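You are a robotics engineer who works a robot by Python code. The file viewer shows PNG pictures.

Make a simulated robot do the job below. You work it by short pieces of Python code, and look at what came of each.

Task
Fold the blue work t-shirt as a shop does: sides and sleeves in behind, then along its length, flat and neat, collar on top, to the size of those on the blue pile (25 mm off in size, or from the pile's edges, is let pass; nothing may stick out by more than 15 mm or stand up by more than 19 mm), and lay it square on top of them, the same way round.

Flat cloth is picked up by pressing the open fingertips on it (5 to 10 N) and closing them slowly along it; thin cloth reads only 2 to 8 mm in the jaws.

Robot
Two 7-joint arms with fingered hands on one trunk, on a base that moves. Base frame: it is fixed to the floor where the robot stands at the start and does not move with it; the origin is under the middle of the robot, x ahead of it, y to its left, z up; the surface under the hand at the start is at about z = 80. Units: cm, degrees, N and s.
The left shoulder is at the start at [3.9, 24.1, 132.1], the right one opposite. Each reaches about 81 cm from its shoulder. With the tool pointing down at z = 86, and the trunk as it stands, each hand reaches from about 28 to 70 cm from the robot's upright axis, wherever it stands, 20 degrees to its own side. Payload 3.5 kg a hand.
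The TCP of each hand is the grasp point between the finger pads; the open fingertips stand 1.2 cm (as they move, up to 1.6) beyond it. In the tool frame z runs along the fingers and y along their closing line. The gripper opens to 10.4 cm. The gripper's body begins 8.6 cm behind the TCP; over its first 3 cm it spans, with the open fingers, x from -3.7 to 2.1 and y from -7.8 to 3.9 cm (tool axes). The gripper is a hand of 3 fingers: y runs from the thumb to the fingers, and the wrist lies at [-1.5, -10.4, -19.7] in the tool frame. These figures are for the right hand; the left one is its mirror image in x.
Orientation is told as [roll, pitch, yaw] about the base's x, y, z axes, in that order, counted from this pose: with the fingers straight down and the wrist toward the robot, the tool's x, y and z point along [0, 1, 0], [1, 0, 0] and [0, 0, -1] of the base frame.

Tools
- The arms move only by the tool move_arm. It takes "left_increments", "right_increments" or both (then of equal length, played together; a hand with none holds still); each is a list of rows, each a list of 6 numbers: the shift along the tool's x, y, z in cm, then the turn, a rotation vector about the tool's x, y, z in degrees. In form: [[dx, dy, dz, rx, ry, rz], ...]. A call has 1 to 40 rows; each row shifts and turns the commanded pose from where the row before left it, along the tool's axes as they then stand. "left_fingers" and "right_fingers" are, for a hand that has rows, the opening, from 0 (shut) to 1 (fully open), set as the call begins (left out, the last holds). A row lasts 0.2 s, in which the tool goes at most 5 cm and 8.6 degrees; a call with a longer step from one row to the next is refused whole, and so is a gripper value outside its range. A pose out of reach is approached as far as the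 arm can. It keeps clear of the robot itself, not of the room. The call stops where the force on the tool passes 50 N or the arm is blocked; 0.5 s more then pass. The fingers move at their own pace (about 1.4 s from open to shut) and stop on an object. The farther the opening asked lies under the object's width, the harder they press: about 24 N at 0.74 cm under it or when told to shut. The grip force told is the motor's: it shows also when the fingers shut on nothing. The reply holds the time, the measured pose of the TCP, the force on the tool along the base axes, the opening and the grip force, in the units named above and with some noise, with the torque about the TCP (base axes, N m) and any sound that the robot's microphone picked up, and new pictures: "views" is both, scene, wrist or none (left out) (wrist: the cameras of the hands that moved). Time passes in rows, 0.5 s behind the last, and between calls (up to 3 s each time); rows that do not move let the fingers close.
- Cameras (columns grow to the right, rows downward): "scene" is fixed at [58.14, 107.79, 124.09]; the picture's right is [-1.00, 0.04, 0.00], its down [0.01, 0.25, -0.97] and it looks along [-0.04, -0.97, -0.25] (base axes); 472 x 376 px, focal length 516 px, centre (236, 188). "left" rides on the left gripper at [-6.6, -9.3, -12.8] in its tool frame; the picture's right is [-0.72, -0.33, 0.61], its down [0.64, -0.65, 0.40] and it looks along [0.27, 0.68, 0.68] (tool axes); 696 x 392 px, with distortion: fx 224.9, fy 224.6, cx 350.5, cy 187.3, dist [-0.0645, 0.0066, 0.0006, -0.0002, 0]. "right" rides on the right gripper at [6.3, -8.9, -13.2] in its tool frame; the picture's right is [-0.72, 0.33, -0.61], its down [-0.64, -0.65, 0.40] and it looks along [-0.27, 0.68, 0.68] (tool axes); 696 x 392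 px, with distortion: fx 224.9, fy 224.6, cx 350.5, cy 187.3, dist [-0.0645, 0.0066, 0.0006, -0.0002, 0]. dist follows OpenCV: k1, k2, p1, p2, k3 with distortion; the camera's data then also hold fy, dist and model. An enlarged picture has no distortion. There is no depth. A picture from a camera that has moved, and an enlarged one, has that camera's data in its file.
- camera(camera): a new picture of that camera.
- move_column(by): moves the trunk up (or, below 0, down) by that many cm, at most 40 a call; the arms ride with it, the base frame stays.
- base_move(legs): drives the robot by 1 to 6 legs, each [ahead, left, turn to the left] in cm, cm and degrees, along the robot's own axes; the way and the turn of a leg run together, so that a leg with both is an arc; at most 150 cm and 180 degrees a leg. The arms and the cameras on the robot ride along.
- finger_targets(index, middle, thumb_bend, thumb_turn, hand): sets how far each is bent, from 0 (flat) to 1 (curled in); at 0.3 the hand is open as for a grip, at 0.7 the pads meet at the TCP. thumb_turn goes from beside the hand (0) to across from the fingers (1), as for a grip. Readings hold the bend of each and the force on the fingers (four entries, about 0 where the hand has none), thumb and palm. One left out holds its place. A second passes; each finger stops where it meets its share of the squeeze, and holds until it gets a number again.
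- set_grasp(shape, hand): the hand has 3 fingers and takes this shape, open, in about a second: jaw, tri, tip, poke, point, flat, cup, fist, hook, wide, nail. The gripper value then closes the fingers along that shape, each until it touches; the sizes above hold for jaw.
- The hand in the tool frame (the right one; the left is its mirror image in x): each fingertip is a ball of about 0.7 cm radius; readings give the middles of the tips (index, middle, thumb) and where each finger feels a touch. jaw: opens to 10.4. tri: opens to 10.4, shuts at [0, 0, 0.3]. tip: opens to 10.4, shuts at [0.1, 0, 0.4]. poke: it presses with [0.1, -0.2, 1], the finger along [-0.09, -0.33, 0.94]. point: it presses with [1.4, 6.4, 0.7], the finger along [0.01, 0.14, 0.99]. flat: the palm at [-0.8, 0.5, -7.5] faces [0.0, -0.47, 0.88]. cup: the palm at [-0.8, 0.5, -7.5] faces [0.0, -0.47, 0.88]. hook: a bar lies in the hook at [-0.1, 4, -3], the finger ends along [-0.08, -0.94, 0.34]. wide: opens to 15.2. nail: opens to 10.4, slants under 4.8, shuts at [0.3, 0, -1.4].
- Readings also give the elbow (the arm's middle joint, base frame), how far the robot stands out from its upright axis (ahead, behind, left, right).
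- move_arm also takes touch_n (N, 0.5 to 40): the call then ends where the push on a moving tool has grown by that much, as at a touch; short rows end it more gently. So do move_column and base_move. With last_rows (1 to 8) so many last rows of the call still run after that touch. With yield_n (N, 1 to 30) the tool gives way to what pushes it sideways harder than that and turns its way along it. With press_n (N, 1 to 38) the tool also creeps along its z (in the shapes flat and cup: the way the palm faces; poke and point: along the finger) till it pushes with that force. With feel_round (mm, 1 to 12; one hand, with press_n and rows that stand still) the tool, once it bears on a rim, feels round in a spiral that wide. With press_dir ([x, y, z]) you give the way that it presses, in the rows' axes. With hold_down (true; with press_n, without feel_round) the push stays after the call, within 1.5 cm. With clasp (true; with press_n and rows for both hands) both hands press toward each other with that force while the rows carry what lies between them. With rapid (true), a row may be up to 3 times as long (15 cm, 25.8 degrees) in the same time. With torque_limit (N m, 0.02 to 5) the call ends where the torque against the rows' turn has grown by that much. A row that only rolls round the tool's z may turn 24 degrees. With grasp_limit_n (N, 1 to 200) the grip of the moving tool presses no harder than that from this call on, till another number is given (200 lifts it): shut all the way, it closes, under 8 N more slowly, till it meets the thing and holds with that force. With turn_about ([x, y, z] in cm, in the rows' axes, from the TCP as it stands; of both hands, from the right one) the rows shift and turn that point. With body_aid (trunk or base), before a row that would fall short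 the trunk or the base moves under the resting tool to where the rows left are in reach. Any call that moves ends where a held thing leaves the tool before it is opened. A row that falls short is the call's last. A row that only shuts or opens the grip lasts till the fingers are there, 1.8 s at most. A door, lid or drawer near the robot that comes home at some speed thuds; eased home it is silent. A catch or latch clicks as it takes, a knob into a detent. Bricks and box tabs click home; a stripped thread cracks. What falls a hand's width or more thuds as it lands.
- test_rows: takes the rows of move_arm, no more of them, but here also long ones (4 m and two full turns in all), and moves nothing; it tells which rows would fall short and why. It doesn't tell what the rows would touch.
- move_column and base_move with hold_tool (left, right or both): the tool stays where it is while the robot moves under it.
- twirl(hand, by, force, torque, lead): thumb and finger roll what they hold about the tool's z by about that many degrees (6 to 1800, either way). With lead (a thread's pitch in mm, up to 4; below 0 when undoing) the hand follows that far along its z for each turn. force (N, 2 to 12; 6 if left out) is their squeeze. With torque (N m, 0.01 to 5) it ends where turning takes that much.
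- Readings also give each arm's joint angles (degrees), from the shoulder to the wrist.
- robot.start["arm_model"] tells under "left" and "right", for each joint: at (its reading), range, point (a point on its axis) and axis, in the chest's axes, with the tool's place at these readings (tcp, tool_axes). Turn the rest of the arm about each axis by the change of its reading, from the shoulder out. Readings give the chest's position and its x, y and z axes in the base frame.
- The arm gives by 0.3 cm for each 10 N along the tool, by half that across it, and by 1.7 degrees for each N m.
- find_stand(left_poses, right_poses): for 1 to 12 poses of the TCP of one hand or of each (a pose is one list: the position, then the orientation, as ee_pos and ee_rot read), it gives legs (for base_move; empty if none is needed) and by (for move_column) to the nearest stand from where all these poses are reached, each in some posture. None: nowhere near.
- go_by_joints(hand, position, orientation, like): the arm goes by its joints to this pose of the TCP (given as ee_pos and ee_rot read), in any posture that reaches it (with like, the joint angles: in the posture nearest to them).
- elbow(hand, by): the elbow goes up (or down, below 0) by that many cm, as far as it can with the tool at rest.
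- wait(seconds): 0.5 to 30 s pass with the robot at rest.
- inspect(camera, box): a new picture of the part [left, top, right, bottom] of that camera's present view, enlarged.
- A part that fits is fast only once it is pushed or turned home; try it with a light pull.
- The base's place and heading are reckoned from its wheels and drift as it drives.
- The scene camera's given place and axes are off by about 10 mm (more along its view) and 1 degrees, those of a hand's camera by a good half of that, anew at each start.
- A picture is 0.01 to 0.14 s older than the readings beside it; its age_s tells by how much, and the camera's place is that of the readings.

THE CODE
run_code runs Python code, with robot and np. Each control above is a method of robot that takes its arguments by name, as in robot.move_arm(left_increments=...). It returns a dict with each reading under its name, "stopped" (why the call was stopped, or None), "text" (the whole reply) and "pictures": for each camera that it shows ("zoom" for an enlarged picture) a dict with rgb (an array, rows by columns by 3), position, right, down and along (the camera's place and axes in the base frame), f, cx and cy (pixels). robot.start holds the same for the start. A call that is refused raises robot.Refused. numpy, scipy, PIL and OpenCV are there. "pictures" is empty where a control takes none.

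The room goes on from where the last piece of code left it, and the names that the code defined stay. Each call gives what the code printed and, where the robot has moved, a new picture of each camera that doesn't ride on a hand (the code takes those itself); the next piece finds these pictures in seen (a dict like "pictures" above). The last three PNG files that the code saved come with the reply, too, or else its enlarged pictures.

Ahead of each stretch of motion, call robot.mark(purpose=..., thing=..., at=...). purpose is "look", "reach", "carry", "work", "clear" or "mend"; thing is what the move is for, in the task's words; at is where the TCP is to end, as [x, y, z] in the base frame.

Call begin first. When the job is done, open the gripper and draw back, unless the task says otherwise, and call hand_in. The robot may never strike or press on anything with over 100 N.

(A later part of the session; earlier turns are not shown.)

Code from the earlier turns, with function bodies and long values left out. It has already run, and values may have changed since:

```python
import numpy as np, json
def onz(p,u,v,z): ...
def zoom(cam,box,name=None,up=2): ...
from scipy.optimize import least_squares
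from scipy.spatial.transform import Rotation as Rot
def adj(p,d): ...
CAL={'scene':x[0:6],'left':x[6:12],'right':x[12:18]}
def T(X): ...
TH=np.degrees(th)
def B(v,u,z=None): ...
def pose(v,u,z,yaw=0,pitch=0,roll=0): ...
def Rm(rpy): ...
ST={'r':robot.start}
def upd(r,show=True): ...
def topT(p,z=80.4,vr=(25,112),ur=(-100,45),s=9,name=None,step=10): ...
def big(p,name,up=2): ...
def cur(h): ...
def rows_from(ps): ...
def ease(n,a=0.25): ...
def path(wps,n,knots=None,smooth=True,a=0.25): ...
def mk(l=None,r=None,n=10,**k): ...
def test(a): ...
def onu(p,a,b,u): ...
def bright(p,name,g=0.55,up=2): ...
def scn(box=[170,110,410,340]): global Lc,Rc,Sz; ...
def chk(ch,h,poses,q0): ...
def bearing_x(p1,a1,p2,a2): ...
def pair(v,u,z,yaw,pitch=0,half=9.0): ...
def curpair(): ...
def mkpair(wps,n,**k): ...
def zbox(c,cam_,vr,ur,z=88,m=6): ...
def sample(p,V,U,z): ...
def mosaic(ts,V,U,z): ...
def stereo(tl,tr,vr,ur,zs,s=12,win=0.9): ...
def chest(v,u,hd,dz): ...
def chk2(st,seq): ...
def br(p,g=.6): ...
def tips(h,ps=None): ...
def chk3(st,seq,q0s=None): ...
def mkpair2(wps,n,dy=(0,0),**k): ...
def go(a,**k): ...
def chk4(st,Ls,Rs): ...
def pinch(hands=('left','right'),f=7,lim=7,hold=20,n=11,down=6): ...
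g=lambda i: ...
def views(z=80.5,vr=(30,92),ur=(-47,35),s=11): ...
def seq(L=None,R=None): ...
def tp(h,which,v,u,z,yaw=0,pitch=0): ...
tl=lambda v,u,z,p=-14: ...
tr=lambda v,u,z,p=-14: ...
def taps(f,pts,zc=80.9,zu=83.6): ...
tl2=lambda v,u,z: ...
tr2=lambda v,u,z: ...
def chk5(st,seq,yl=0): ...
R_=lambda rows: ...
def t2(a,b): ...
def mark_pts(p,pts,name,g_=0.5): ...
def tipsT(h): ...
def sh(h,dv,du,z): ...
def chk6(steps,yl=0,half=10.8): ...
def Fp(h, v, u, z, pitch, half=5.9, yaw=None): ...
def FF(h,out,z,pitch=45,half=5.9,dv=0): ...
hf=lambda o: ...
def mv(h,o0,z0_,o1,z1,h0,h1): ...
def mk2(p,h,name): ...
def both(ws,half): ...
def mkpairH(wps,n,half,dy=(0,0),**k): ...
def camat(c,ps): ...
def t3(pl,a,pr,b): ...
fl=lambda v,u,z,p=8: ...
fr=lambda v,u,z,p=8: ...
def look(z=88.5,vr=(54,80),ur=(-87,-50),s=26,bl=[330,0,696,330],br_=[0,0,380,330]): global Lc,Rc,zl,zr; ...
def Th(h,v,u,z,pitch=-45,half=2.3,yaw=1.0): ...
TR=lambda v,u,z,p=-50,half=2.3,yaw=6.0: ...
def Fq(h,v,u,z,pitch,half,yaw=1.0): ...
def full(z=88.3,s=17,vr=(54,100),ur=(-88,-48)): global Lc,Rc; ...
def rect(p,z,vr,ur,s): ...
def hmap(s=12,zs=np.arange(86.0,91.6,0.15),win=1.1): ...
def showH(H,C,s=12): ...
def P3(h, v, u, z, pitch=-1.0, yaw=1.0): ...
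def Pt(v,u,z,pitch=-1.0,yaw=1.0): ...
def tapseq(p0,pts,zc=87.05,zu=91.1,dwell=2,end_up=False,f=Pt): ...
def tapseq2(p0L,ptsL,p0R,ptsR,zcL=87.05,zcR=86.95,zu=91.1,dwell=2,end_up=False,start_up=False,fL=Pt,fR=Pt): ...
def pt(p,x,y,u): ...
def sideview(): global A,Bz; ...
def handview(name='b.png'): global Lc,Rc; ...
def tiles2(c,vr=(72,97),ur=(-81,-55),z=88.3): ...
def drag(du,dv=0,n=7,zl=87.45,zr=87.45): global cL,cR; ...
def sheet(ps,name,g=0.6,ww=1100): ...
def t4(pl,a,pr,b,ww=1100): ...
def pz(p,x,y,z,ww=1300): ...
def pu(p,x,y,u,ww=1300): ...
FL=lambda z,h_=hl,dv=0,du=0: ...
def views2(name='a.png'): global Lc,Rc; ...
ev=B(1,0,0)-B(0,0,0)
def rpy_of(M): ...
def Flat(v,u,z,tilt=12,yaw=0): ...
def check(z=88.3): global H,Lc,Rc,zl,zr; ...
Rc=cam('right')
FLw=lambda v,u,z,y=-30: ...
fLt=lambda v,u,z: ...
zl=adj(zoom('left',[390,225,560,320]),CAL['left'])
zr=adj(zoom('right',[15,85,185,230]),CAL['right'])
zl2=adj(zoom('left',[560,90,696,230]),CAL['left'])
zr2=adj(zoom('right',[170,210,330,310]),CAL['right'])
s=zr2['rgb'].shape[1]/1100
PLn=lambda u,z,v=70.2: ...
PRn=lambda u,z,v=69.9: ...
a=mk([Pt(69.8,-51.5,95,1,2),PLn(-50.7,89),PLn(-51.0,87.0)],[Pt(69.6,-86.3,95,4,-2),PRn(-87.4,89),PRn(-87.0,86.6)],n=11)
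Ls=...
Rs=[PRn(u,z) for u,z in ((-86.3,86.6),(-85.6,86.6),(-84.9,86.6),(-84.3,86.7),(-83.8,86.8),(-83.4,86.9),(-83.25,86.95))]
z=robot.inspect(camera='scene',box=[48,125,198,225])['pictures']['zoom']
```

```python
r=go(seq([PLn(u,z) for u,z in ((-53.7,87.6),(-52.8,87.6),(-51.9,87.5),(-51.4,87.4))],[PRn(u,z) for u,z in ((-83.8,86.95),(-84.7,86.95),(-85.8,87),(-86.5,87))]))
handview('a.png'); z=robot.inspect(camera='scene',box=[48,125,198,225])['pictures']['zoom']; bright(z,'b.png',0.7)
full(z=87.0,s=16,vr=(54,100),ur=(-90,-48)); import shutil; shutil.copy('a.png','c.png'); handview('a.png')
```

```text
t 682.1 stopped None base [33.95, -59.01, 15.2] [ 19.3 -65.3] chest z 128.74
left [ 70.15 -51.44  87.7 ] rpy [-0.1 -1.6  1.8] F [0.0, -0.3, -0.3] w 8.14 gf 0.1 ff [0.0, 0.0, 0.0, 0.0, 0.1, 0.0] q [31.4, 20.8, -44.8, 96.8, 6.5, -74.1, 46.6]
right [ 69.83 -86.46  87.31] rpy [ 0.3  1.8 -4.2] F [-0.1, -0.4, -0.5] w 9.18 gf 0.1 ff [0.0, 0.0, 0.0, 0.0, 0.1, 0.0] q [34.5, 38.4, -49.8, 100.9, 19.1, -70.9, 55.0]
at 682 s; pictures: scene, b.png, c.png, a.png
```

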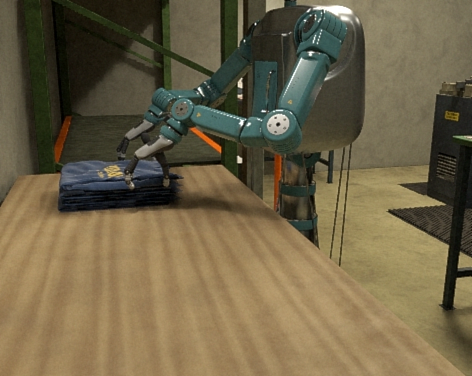

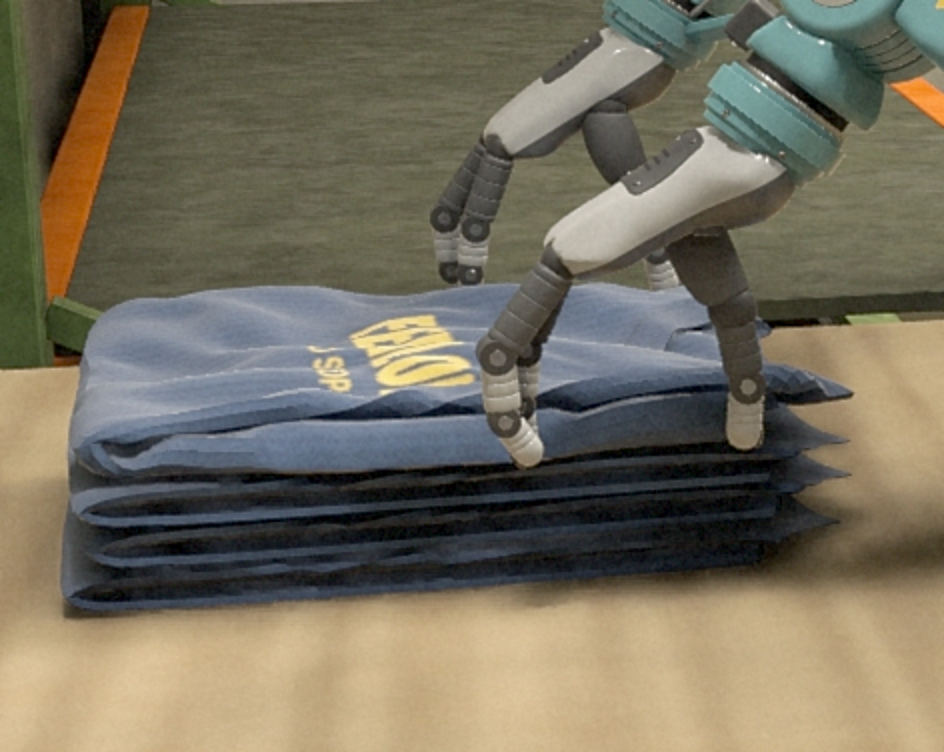

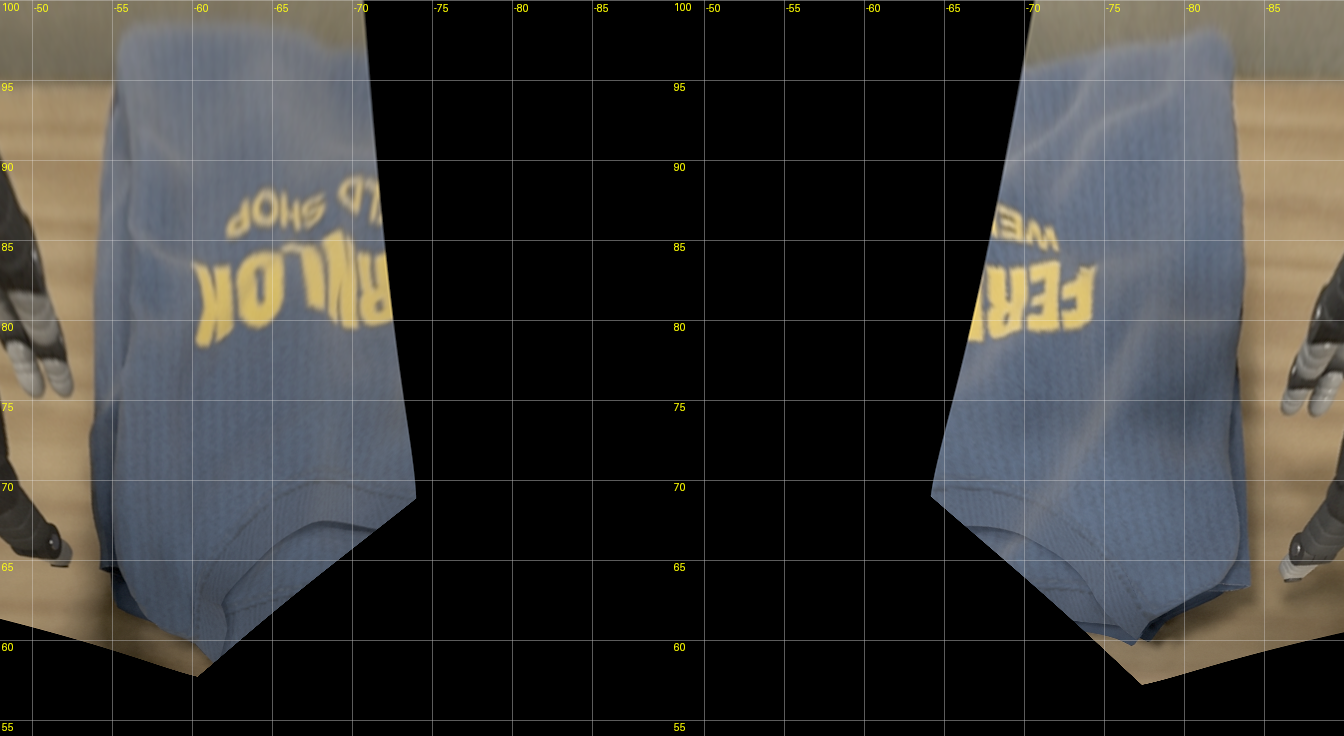

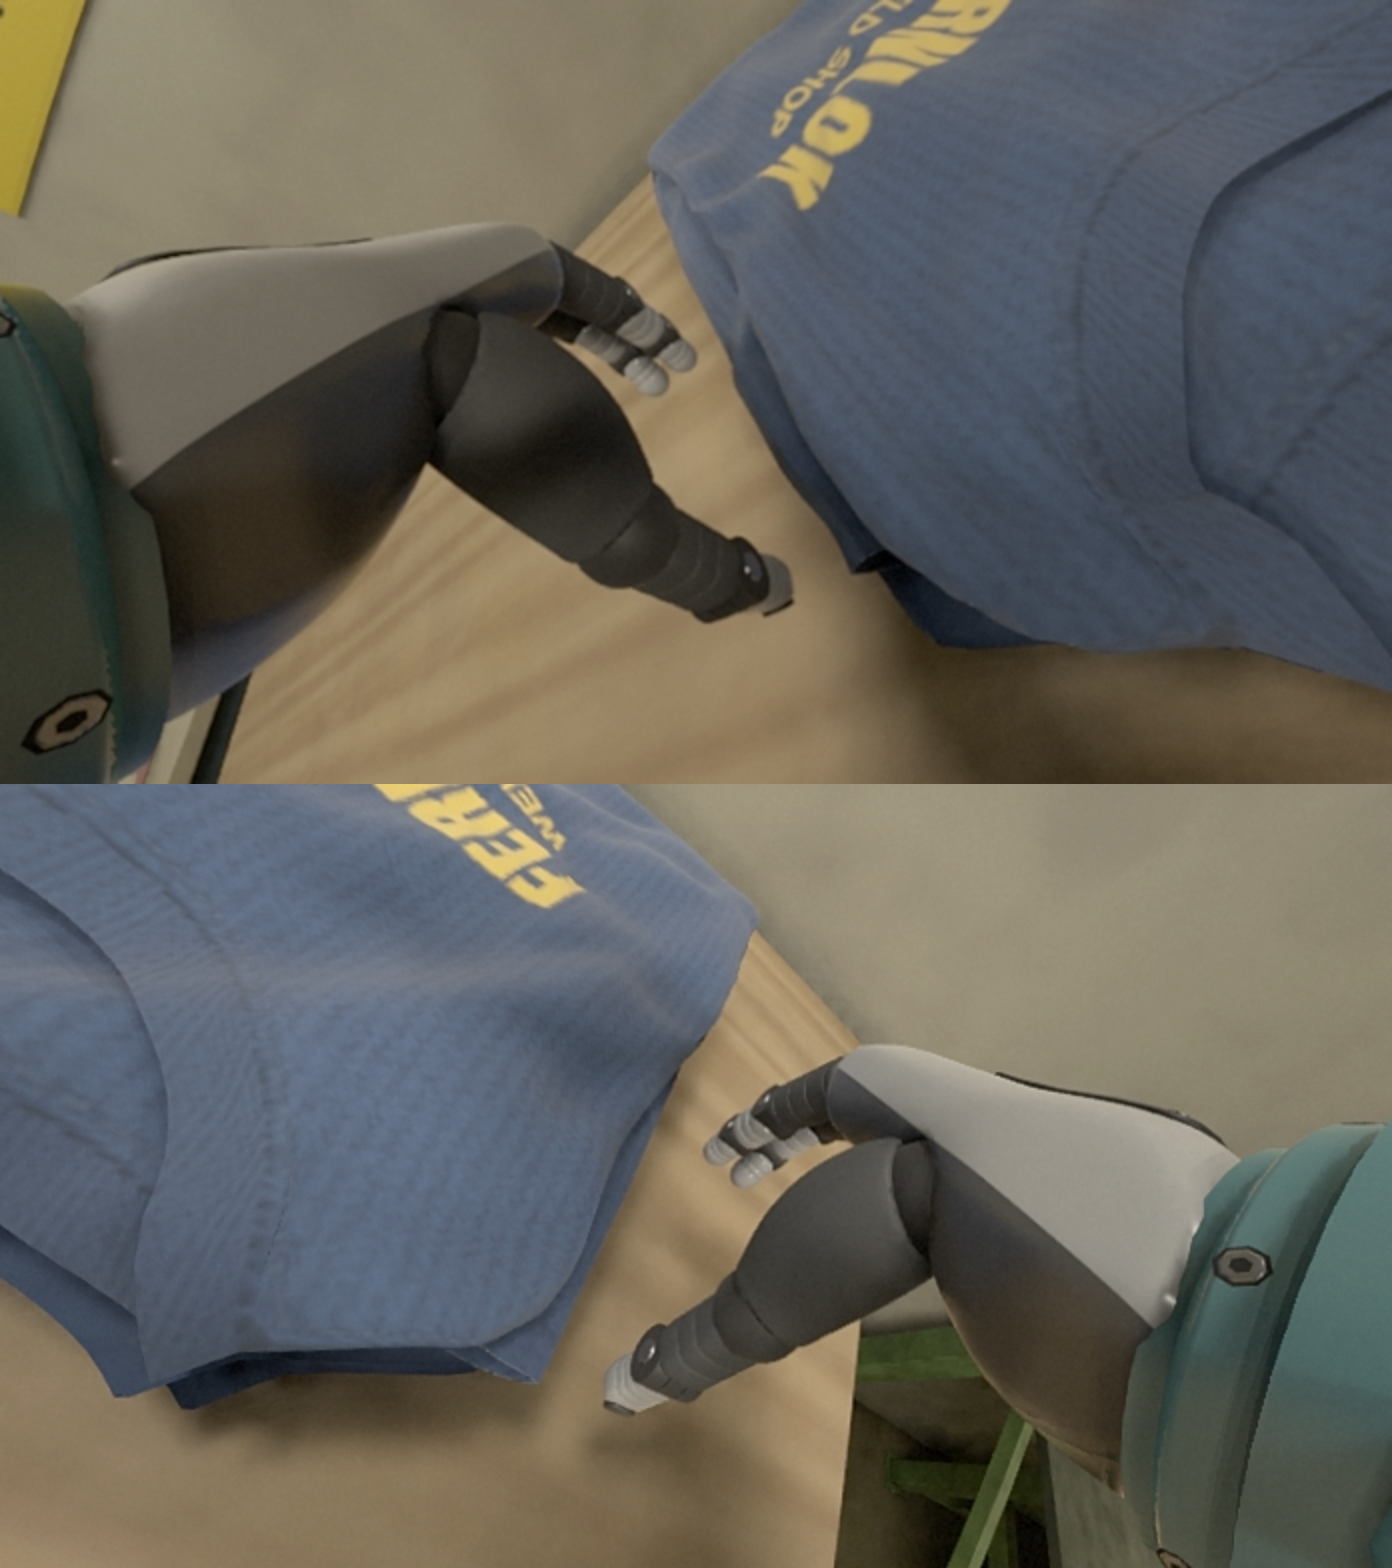

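```python
_,R=tapseq2((0,0),[(0,0),(0,0),(0,0)],(73.5,-78.5),[(74.2,-77.7),(77.4,-78.0),(82.8,-78.3)],start_up=True,end_up=True,zu=91.4,zcR=87.15)
R=path([cur('right'),Pt(70.3,-86.2,90.5,1,-3),Pt(71.5,-83.5,91.9,0,-1),Pt(73.5,-78.5,91.7)],7)[1:]+R
L=path([cur('left'),pose(70.2,-47,88,-15,-10),pose(70,-42,88,-45,-29)],14)[1:]; L+=[L[-1]]*(len(R)-len(L))
robot.mark(purpose='work',thing='blue work t-shirt',at=B(74.2,-77.7,87.5).tolist())
print(len(R)); test(seq(L,R)); r=go(seq(L,R))
r=upd(robot.set_grasp(shape='flat',hand='left'))
print(r['left_fingertips'],tips('left'))
sideview(); handview()
```

```text
32
every row is in reach
left fingertips at the last pose, as now bent (base frame): [[81.2, -27.3, 90.0], [82.1, -25.8, 90.0], [74.2, -22.3, 85.3]]
right fingertips at the last pose, as now bent (base frame): [[103.7, -54.9, 91.3], [104.1, -56.6, 91.3], [93.7, -58.2, 91.1]]
t 689.1 stopped None base [33.95, -59.01, 15.2] [ 19.3 -65.3] chest z 128.74
left [ 70.01 -41.93  88.01] rpy [  0.3 -29.1 -44.9] F [-0.8, 1.2, 0.2] w 8.14 gf 0.0 ff [0.1, 0.0, 0.0, 0.0, 0.1, 0.0] q [69.2, 54.5, -111.4, 84.4, 53.0, 19.5, 18.2]
right [ 82.88 -78.33  91.6 ] rpy [-0.4 -0.9  0.8] F [-0.7, -0.5, -0.7] w 8.92 gf 0.1 ff [0.0, 0.1, 0.0, 0.0, 0.0, 0.0] q [55.4, 16.7, -53.2, 66.5, 22.6, -63.9, 41.9]
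t 690.0 stopped None base [33.95, -59.01, 15.2] [ 19.3 -65.3] chest z 128.75
left [ 69.99 -41.94  88.01] rpy [  0.2 -29.1 -44.9] F [-1.1, 1.4, -0.2] w 0.0 gf 0.2 ff [0.0, 0.1, 0.0, 0.1, 0.1, 0.1] q [69.2, 54.5, -111.4, 84.4, 53.0, 19.5, 18.2]
right [ 82.88 -78.3   91.61] rpy [-0.4 -0.9  0.8] F [-0.3, -0.5, -0.4] w 8.92 gf 0.2 ff [0.1, 0.1, 0.0, 0.1, 0.0, 0.1] q [55.5, 16.6, -53.2, 66.5, 22.6, -63.9, 41.9]
[[-1.22, 9.54, -2.26], [1.11, 10.45, -1.74], [-4.61, 5.49, -4.6]] [[ 74.3 -47.9  94.6]
 [ 76.6 -47.   94.6]
 [ 68.5 -47.   94.7]]
at 690 s; pictures: scene, a.png, b.png
```

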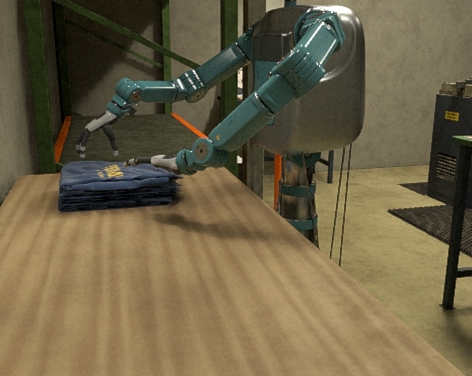

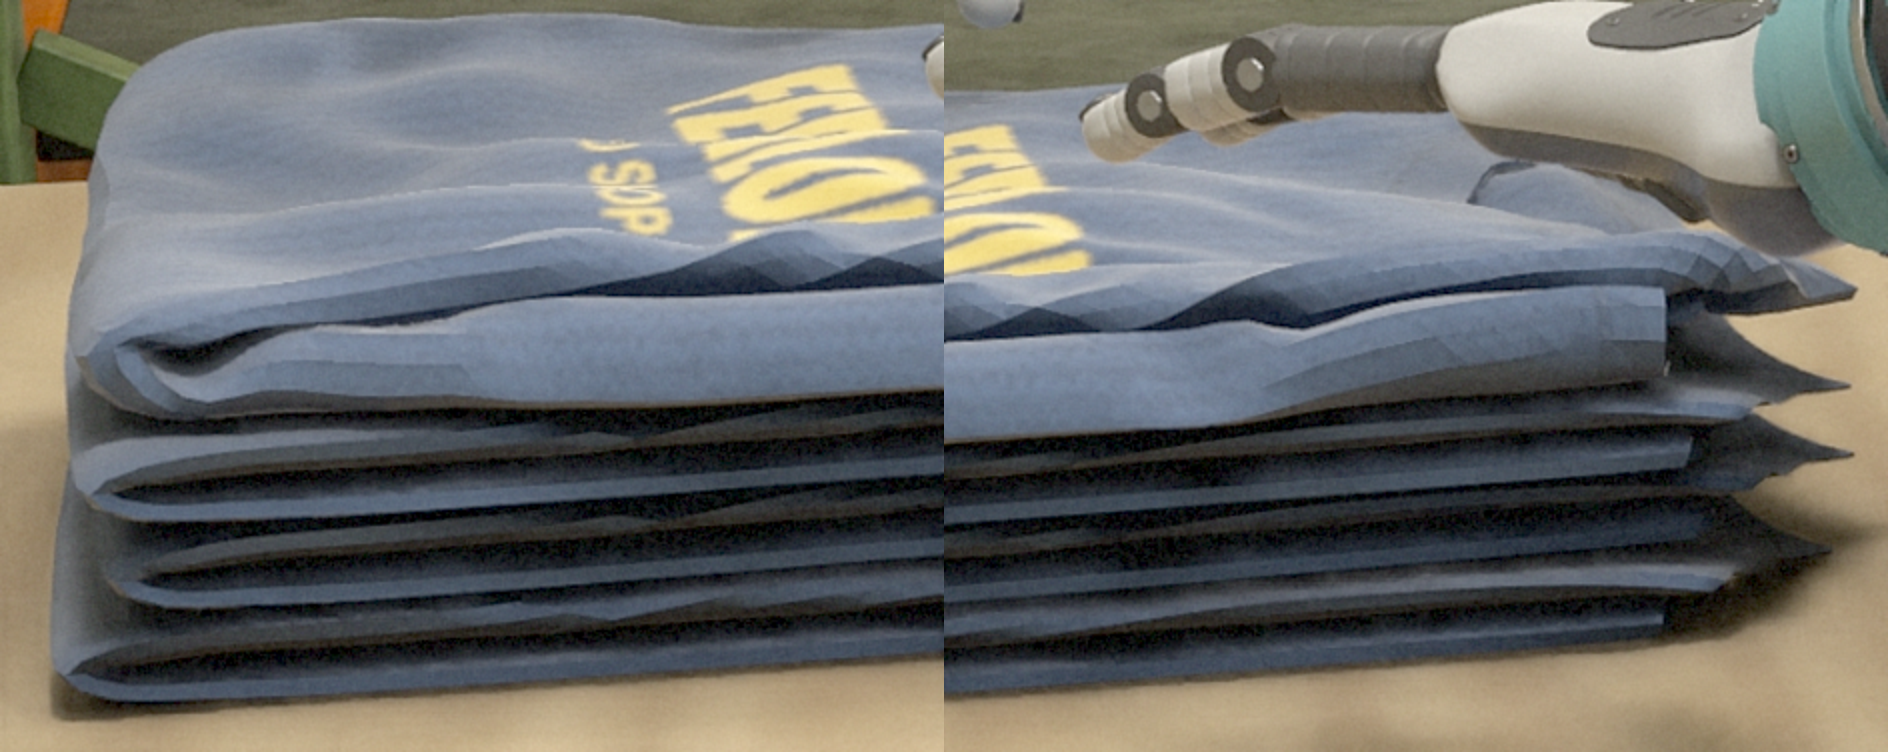

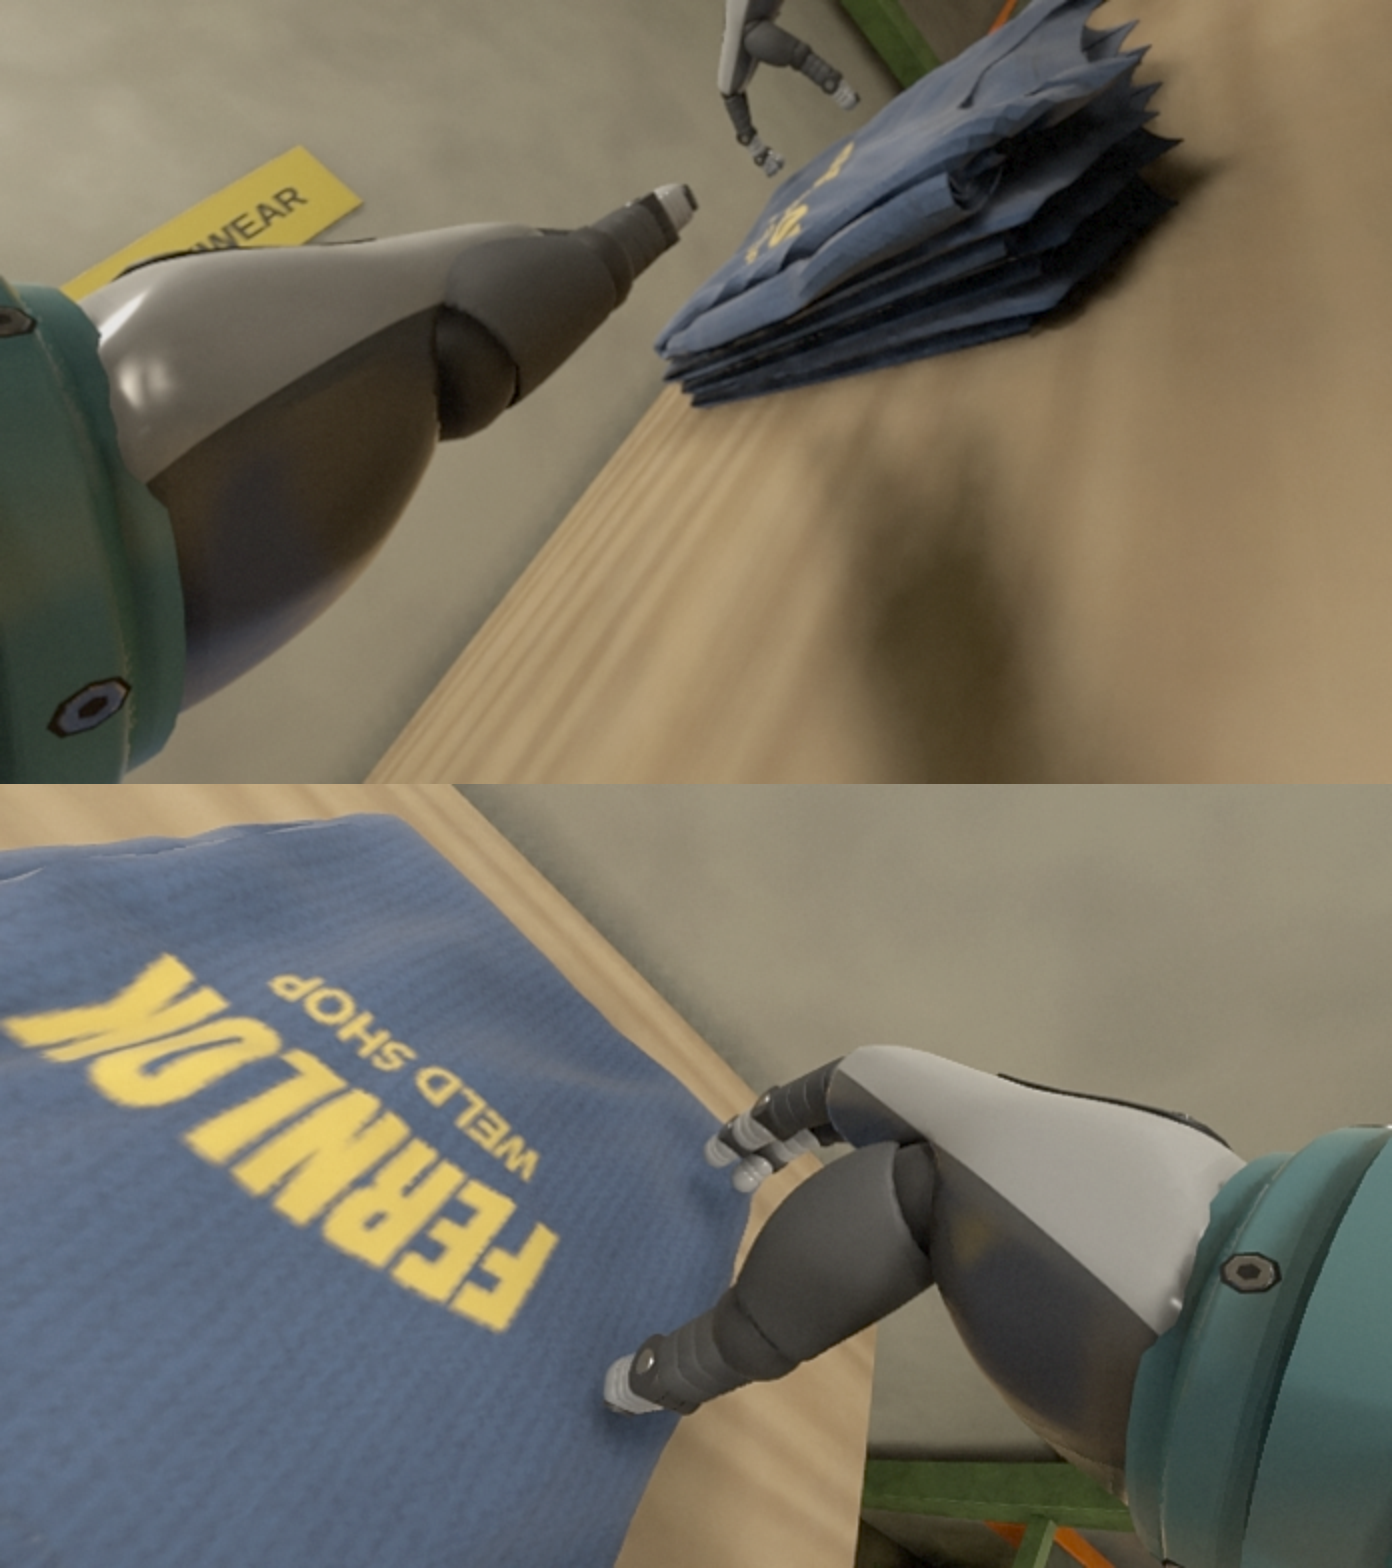

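```python
FTL=np.array(ST['r']['left_fingertips']); R0L=Rm(pose(0,0,0,-45,-29)[3:])
def FlatL(v,u,z,tilt=12,yaw=0):
    M=Rot.from_euler('z',yaw,degrees=True).as_matrix()@Rot.from_rotvec(np.radians(tilt)*ev).as_matrix()@R0L
    s=least_squares(lambda x:(Rm(list(x))-M).ravel(),[0,-20,TH-45]).x.tolist()
    return [*(B(v,u,z)-M@FTL.mean(0)).tolist(),*s]
p1=FlatL(75,-51.6,86.9); print(tips('left',p1),T(camat('left',p1)['position']).round(1))
robot.mark(purpose='work',thing='blue work t-shirt',at=FlatL(75,-57,86.85)[:3])
P=path([cur('left'),FlatL(74.6,-49,89.5,9),p1],8)[1:]
P+=[FlatL(75,u,z) for u,z in ((-52.3,86.75),(-53.0,86.8),(-53.6,87.0),(-54.2,87.15),(-54.7,87.1),(-55.0,86.9),(-55.4,86.85),(-55.9,86.85),(-56.4,86.85),(-56.8,86.85),(-57.0,86.85))]
a=seq(P); test(a); r=go(a)
print(tips('left'))
handview(); sideview()
```

```text
[[ 76.1 -52.2  86.8]
 [ 78.5 -51.3  86.9]
 [ 70.4 -51.3  87. ]] [ 57.4 -40.9  89.1]
every row is in reach
left fingertips at the last pose, as now bent (base frame): [[87.3, -38.3, 86.7], [89.4, -36.9, 86.9], [81.5, -38.7, 86.9]]
t 694.3 stopped None base [33.95, -59.01, 15.2] [ 19.3 -65.3] chest z 128.75
left [ 71.84 -50.32  81.52] rpy [  9.  -20.5 -49.1] F [-1.2, 2.2, 1.4] w 0.0 gf 0.1 ff [0.0, 0.1, 0.0, 0.0, 0.0, 0.0] q [46.0, 38.4, -78.8, 77.4, 47.9, -5.6, -1.2]
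right [ 82.87 -78.3   91.61] rpy [-0.4 -0.9  0.8] F [-0.4, 0.1, -0.4] w 8.92 gf 0.2 ff [0.0, 0.0, 0.0, 0.0, 0.1, 0.1] q [55.5, 16.6, -53.2, 66.4, 22.6, -63.9, 41.9]
[[ 76.2 -57.5  87. ]
 [ 78.5 -56.8  87.1]
 [ 70.8 -56.3  87.3]]
at 694 s; pictures: scene, b.png, a.png
```

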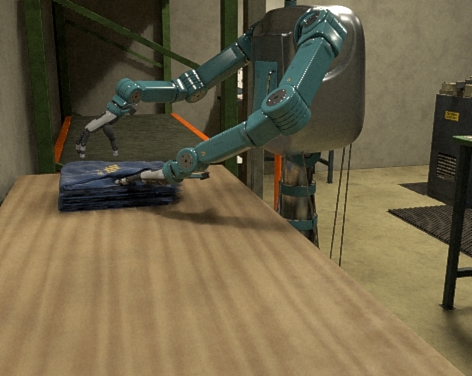

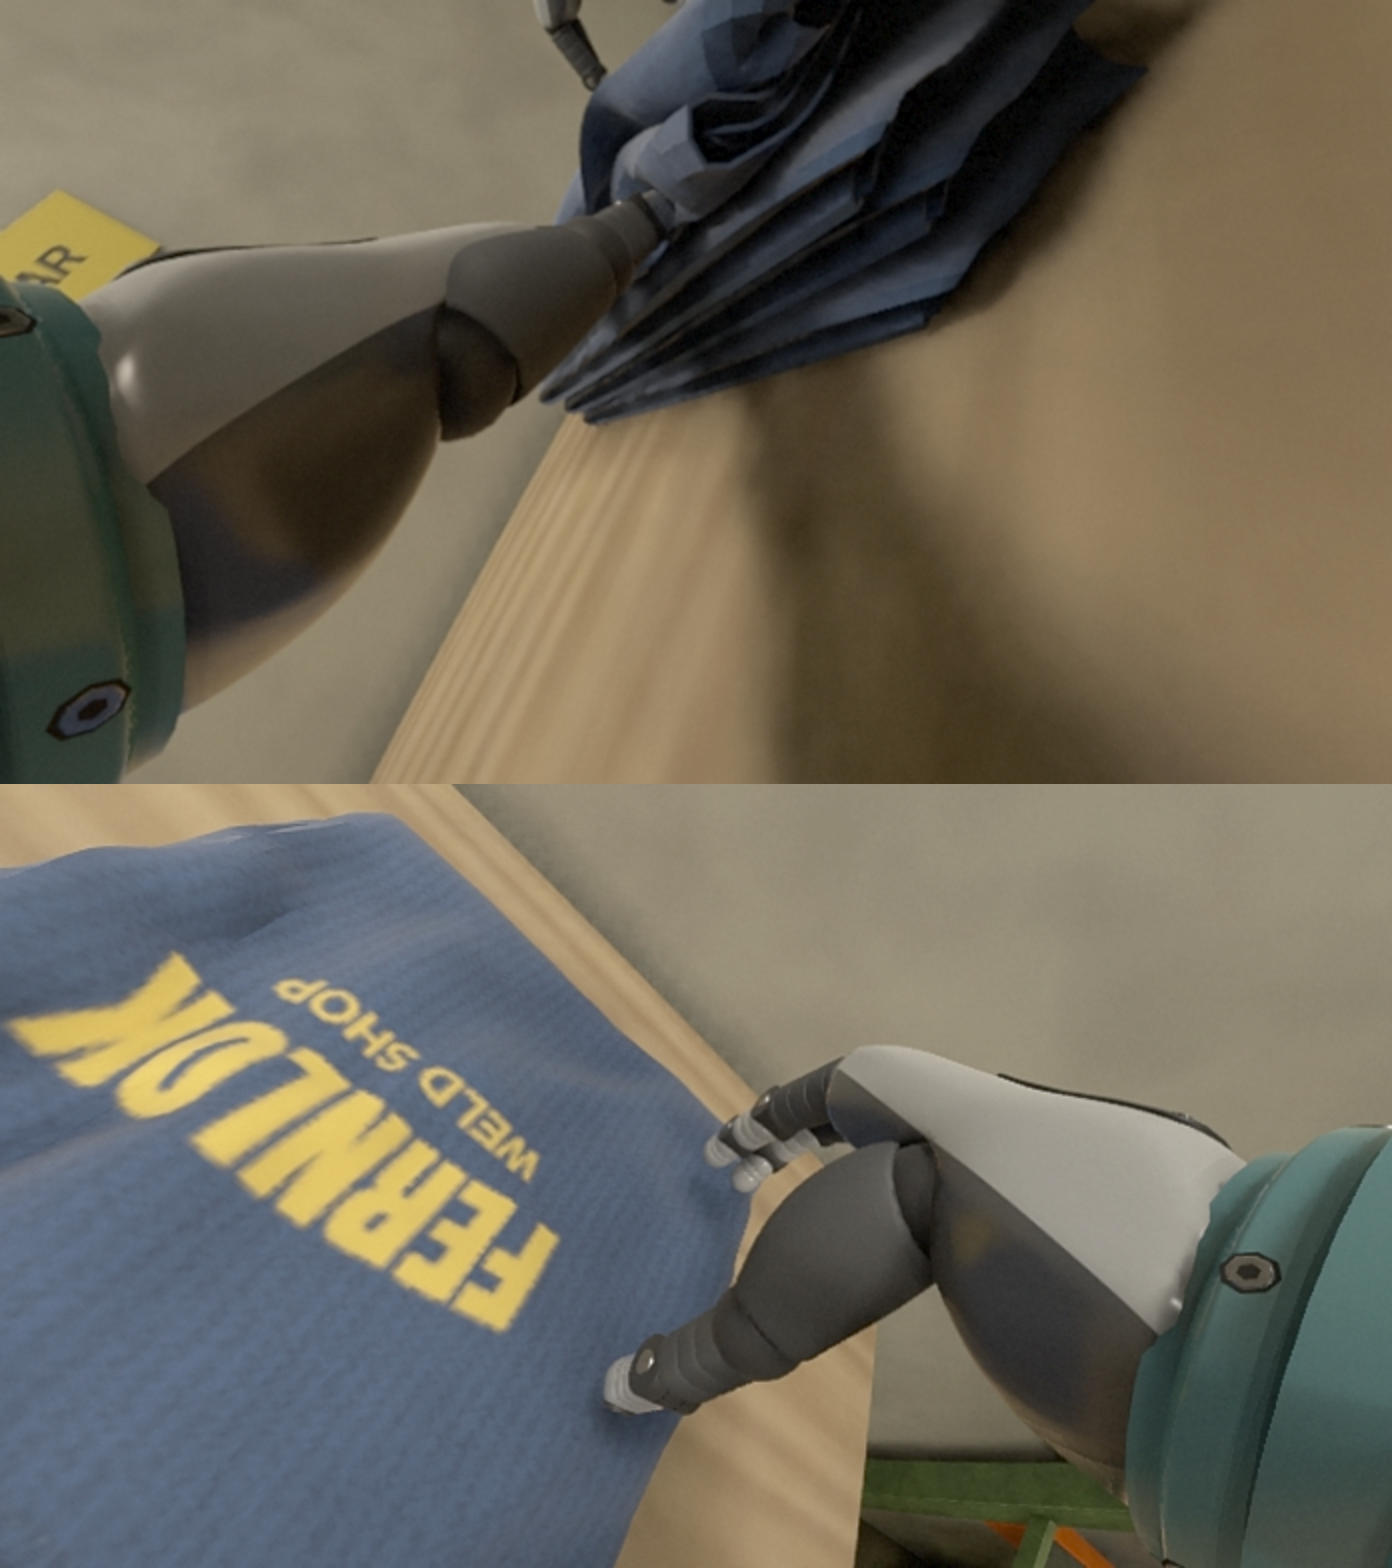

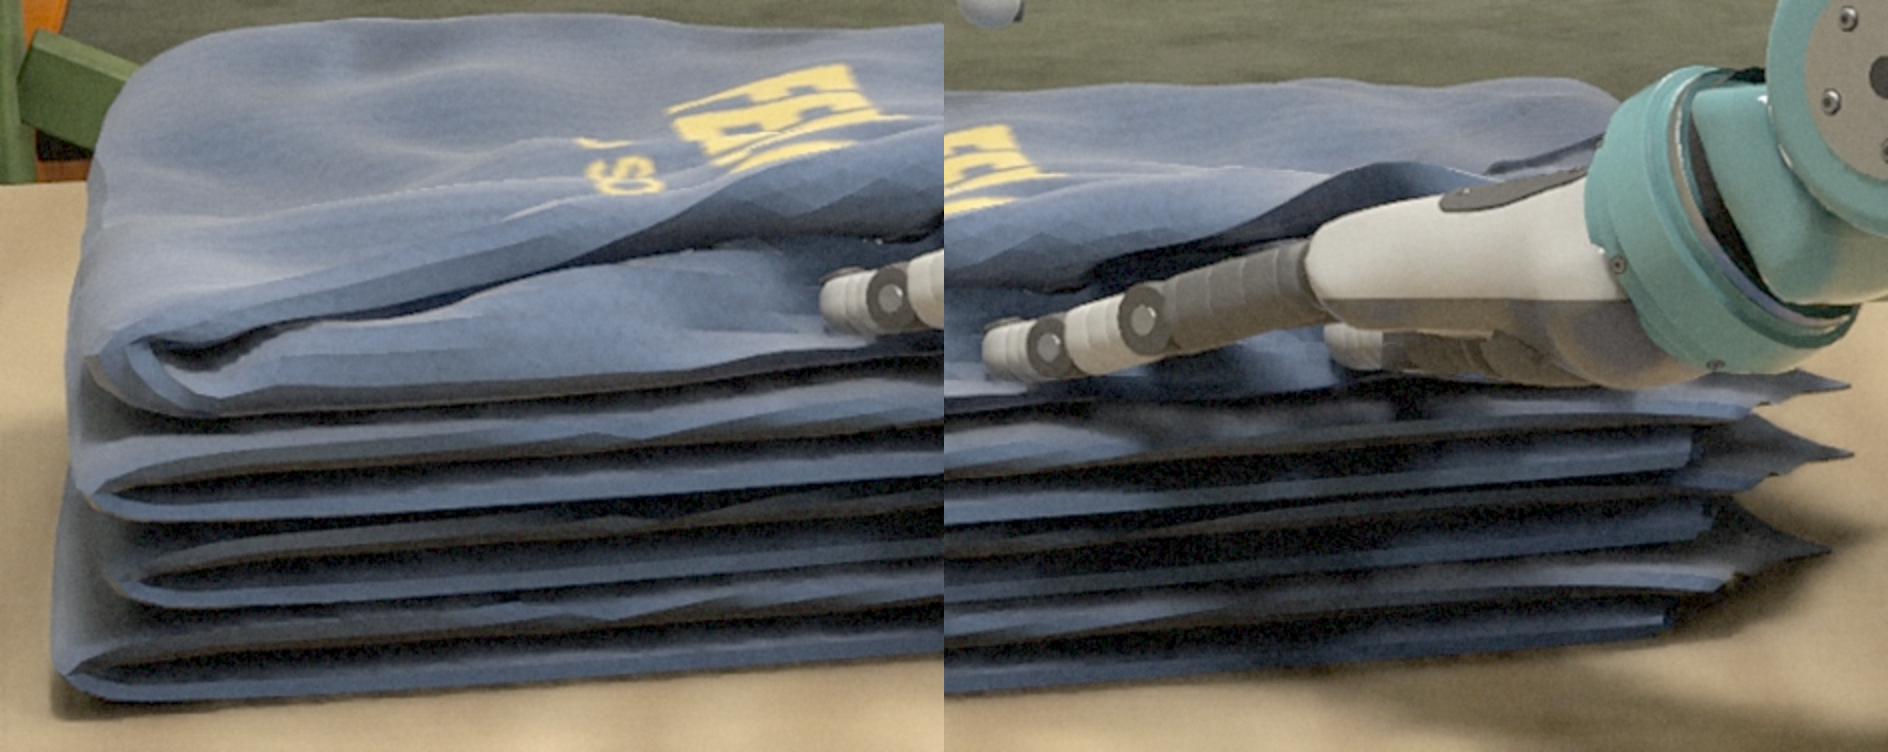

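```python
P=[FlatL(75,u,z) for u,z in ((-56.8,87.2),(-56.2,87.5),(-55.3,87.7),(-54.2,87.8),(-53,87.9),(-51.7,88.1),(-50.6,88.4),(-50,88.7))]
r=go(seq(P))
handview(); sideview()
```

```text
t 696.4 stopped None base [33.95, -59.01, 15.2] [ 19.3 -65.3] chest z 128.72
left [ 71.79 -43.41  83.28] rpy [  9.2 -19.9 -48.7] F [-1.1, 1.1, 0.2] w 9.58 gf 0.2 ff [0.0, 0.1, 0.0, 0.0, 0.1, 0.0] q [61.1, 47.3, -100.5, 79.2, 60.3, 4.9, -0.3]
right [ 82.88 -78.31  91.6 ] rpy [-0.4 -0.9  0.8] F [0.2, 0.2, -0.4] w 8.92 gf 0.0 ff [0.0, 0.0, 0.0, 0.0, 0.0, 0.0] q [55.5, 16.6, -53.2, 66.5, 22.6, -64.0, 41.9]
at 696 s; pictures: scene, b.png, a.png
```

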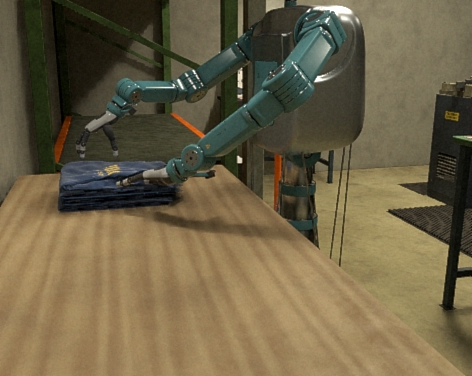

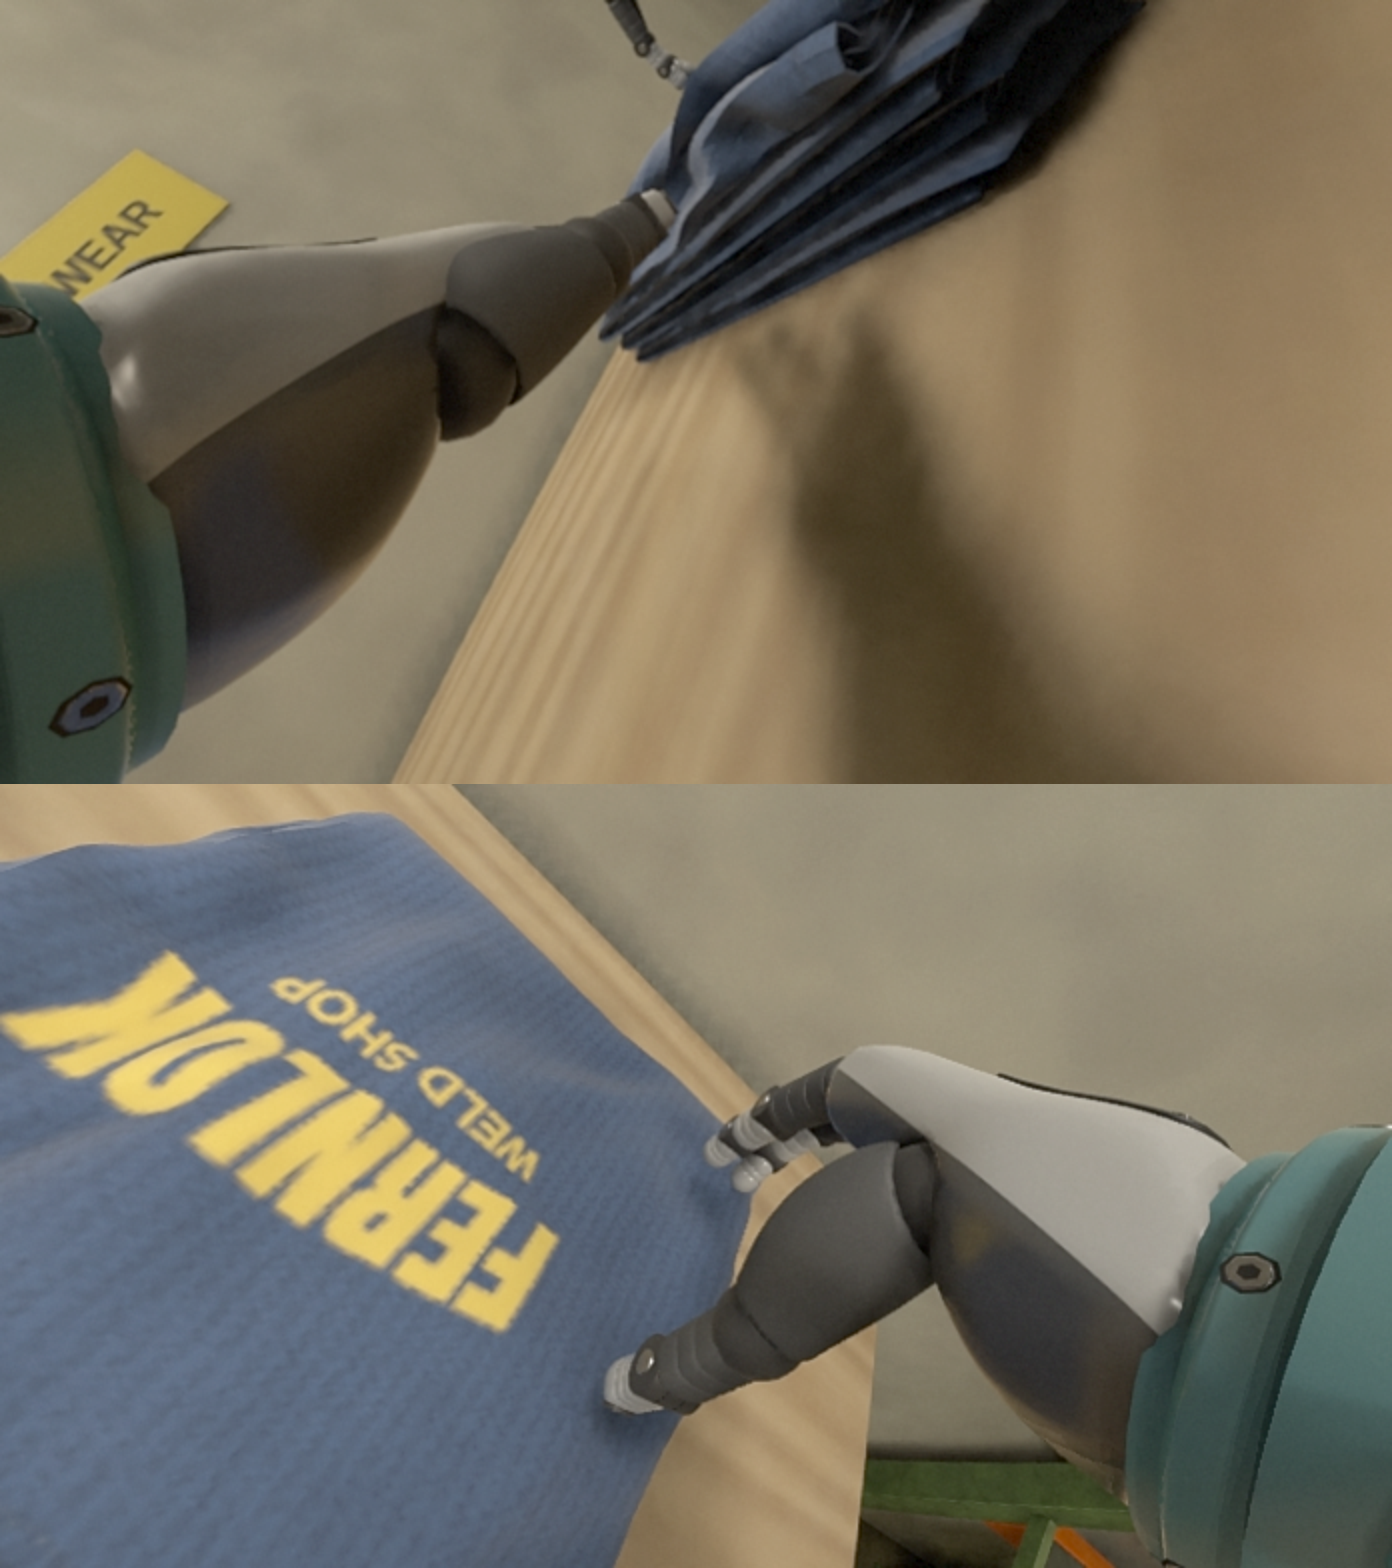

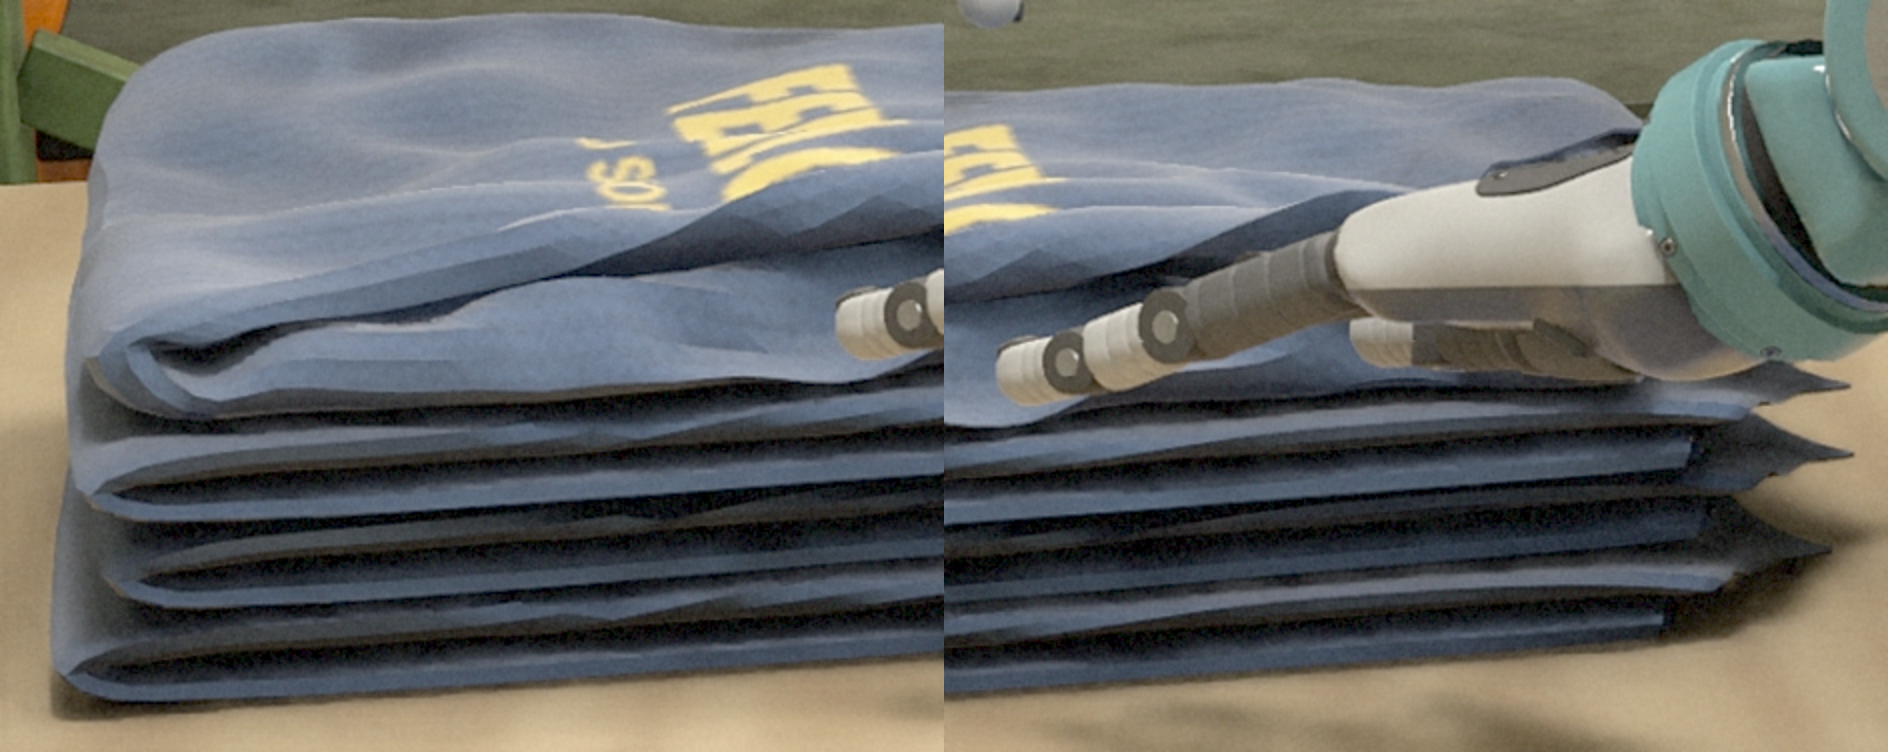

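```python
robot.mark(purpose='work',thing='blue work t-shirt',at=FlatL(72.3,-58.3,87)[:3])
U=-58.4
P=[FlatL(v,u,z) for v,u,z in ((75.3,-50.1,90.3),(76.3,-51.5,92.2),(77.6,-54,93),(78.6,-56.8,93),(79,-58.2,92.2),(79,U,90.6),(79,U,89),(79,U,87.7),(79,U,87.0),(79,U,87.0),(79,U,87.0),(79,U,88.6),(78.6,U,90.8),(77,U,92.2),(74.6,U,92.4),(72.8,U,92),(72.3,U,90.6),(72.3,U,89),(72.3,U,87.7),(72.3,U,87.0),(72.3,U,87.0),(72.3,U,87.0),(72.3,U,88.6),(72.3,-58.2,90.8),(73,-56.5,92.8),(74.5,-53.5,94))]
a=seq(P); test(a); r=go(a)
handview(); sideview()
```

```text
every row is in reach
left fingertips at the last pose, as now bent (base frame): [[86.2, -34.9, 94.1], [88.2, -33.5, 93.9], [80.7, -35.0, 94.4]]
t 702.0 stopped None base [33.95, -59.01, 15.2] [ 19.3 -65.3] chest z 128.72
left [ 71.43 -46.81  88.73] rpy [  8.9 -20.2 -49.1] F [-0.9, 1.0, -0.2] w 0.0 gf 0.0 ff [0.1, 0.0, 0.1, 0.0, 0.1, 0.0] q [52.6, 50.1, -79.8, 92.1, 52.1, -11.7, 1.3]
right [ 82.86 -78.32  91.62] rpy [-0.4 -0.9  0.8] F [-0.5, 0.0, -0.7] w 8.92 gf 0.0 ff [0.0, 0.0, 0.1, 0.0, 0.0, 0.0] q [55.5, 16.7, -53.2, 66.6, 22.6, -64.0, 41.9]
at 702 s; pictures: scene, b.png, a.png
```

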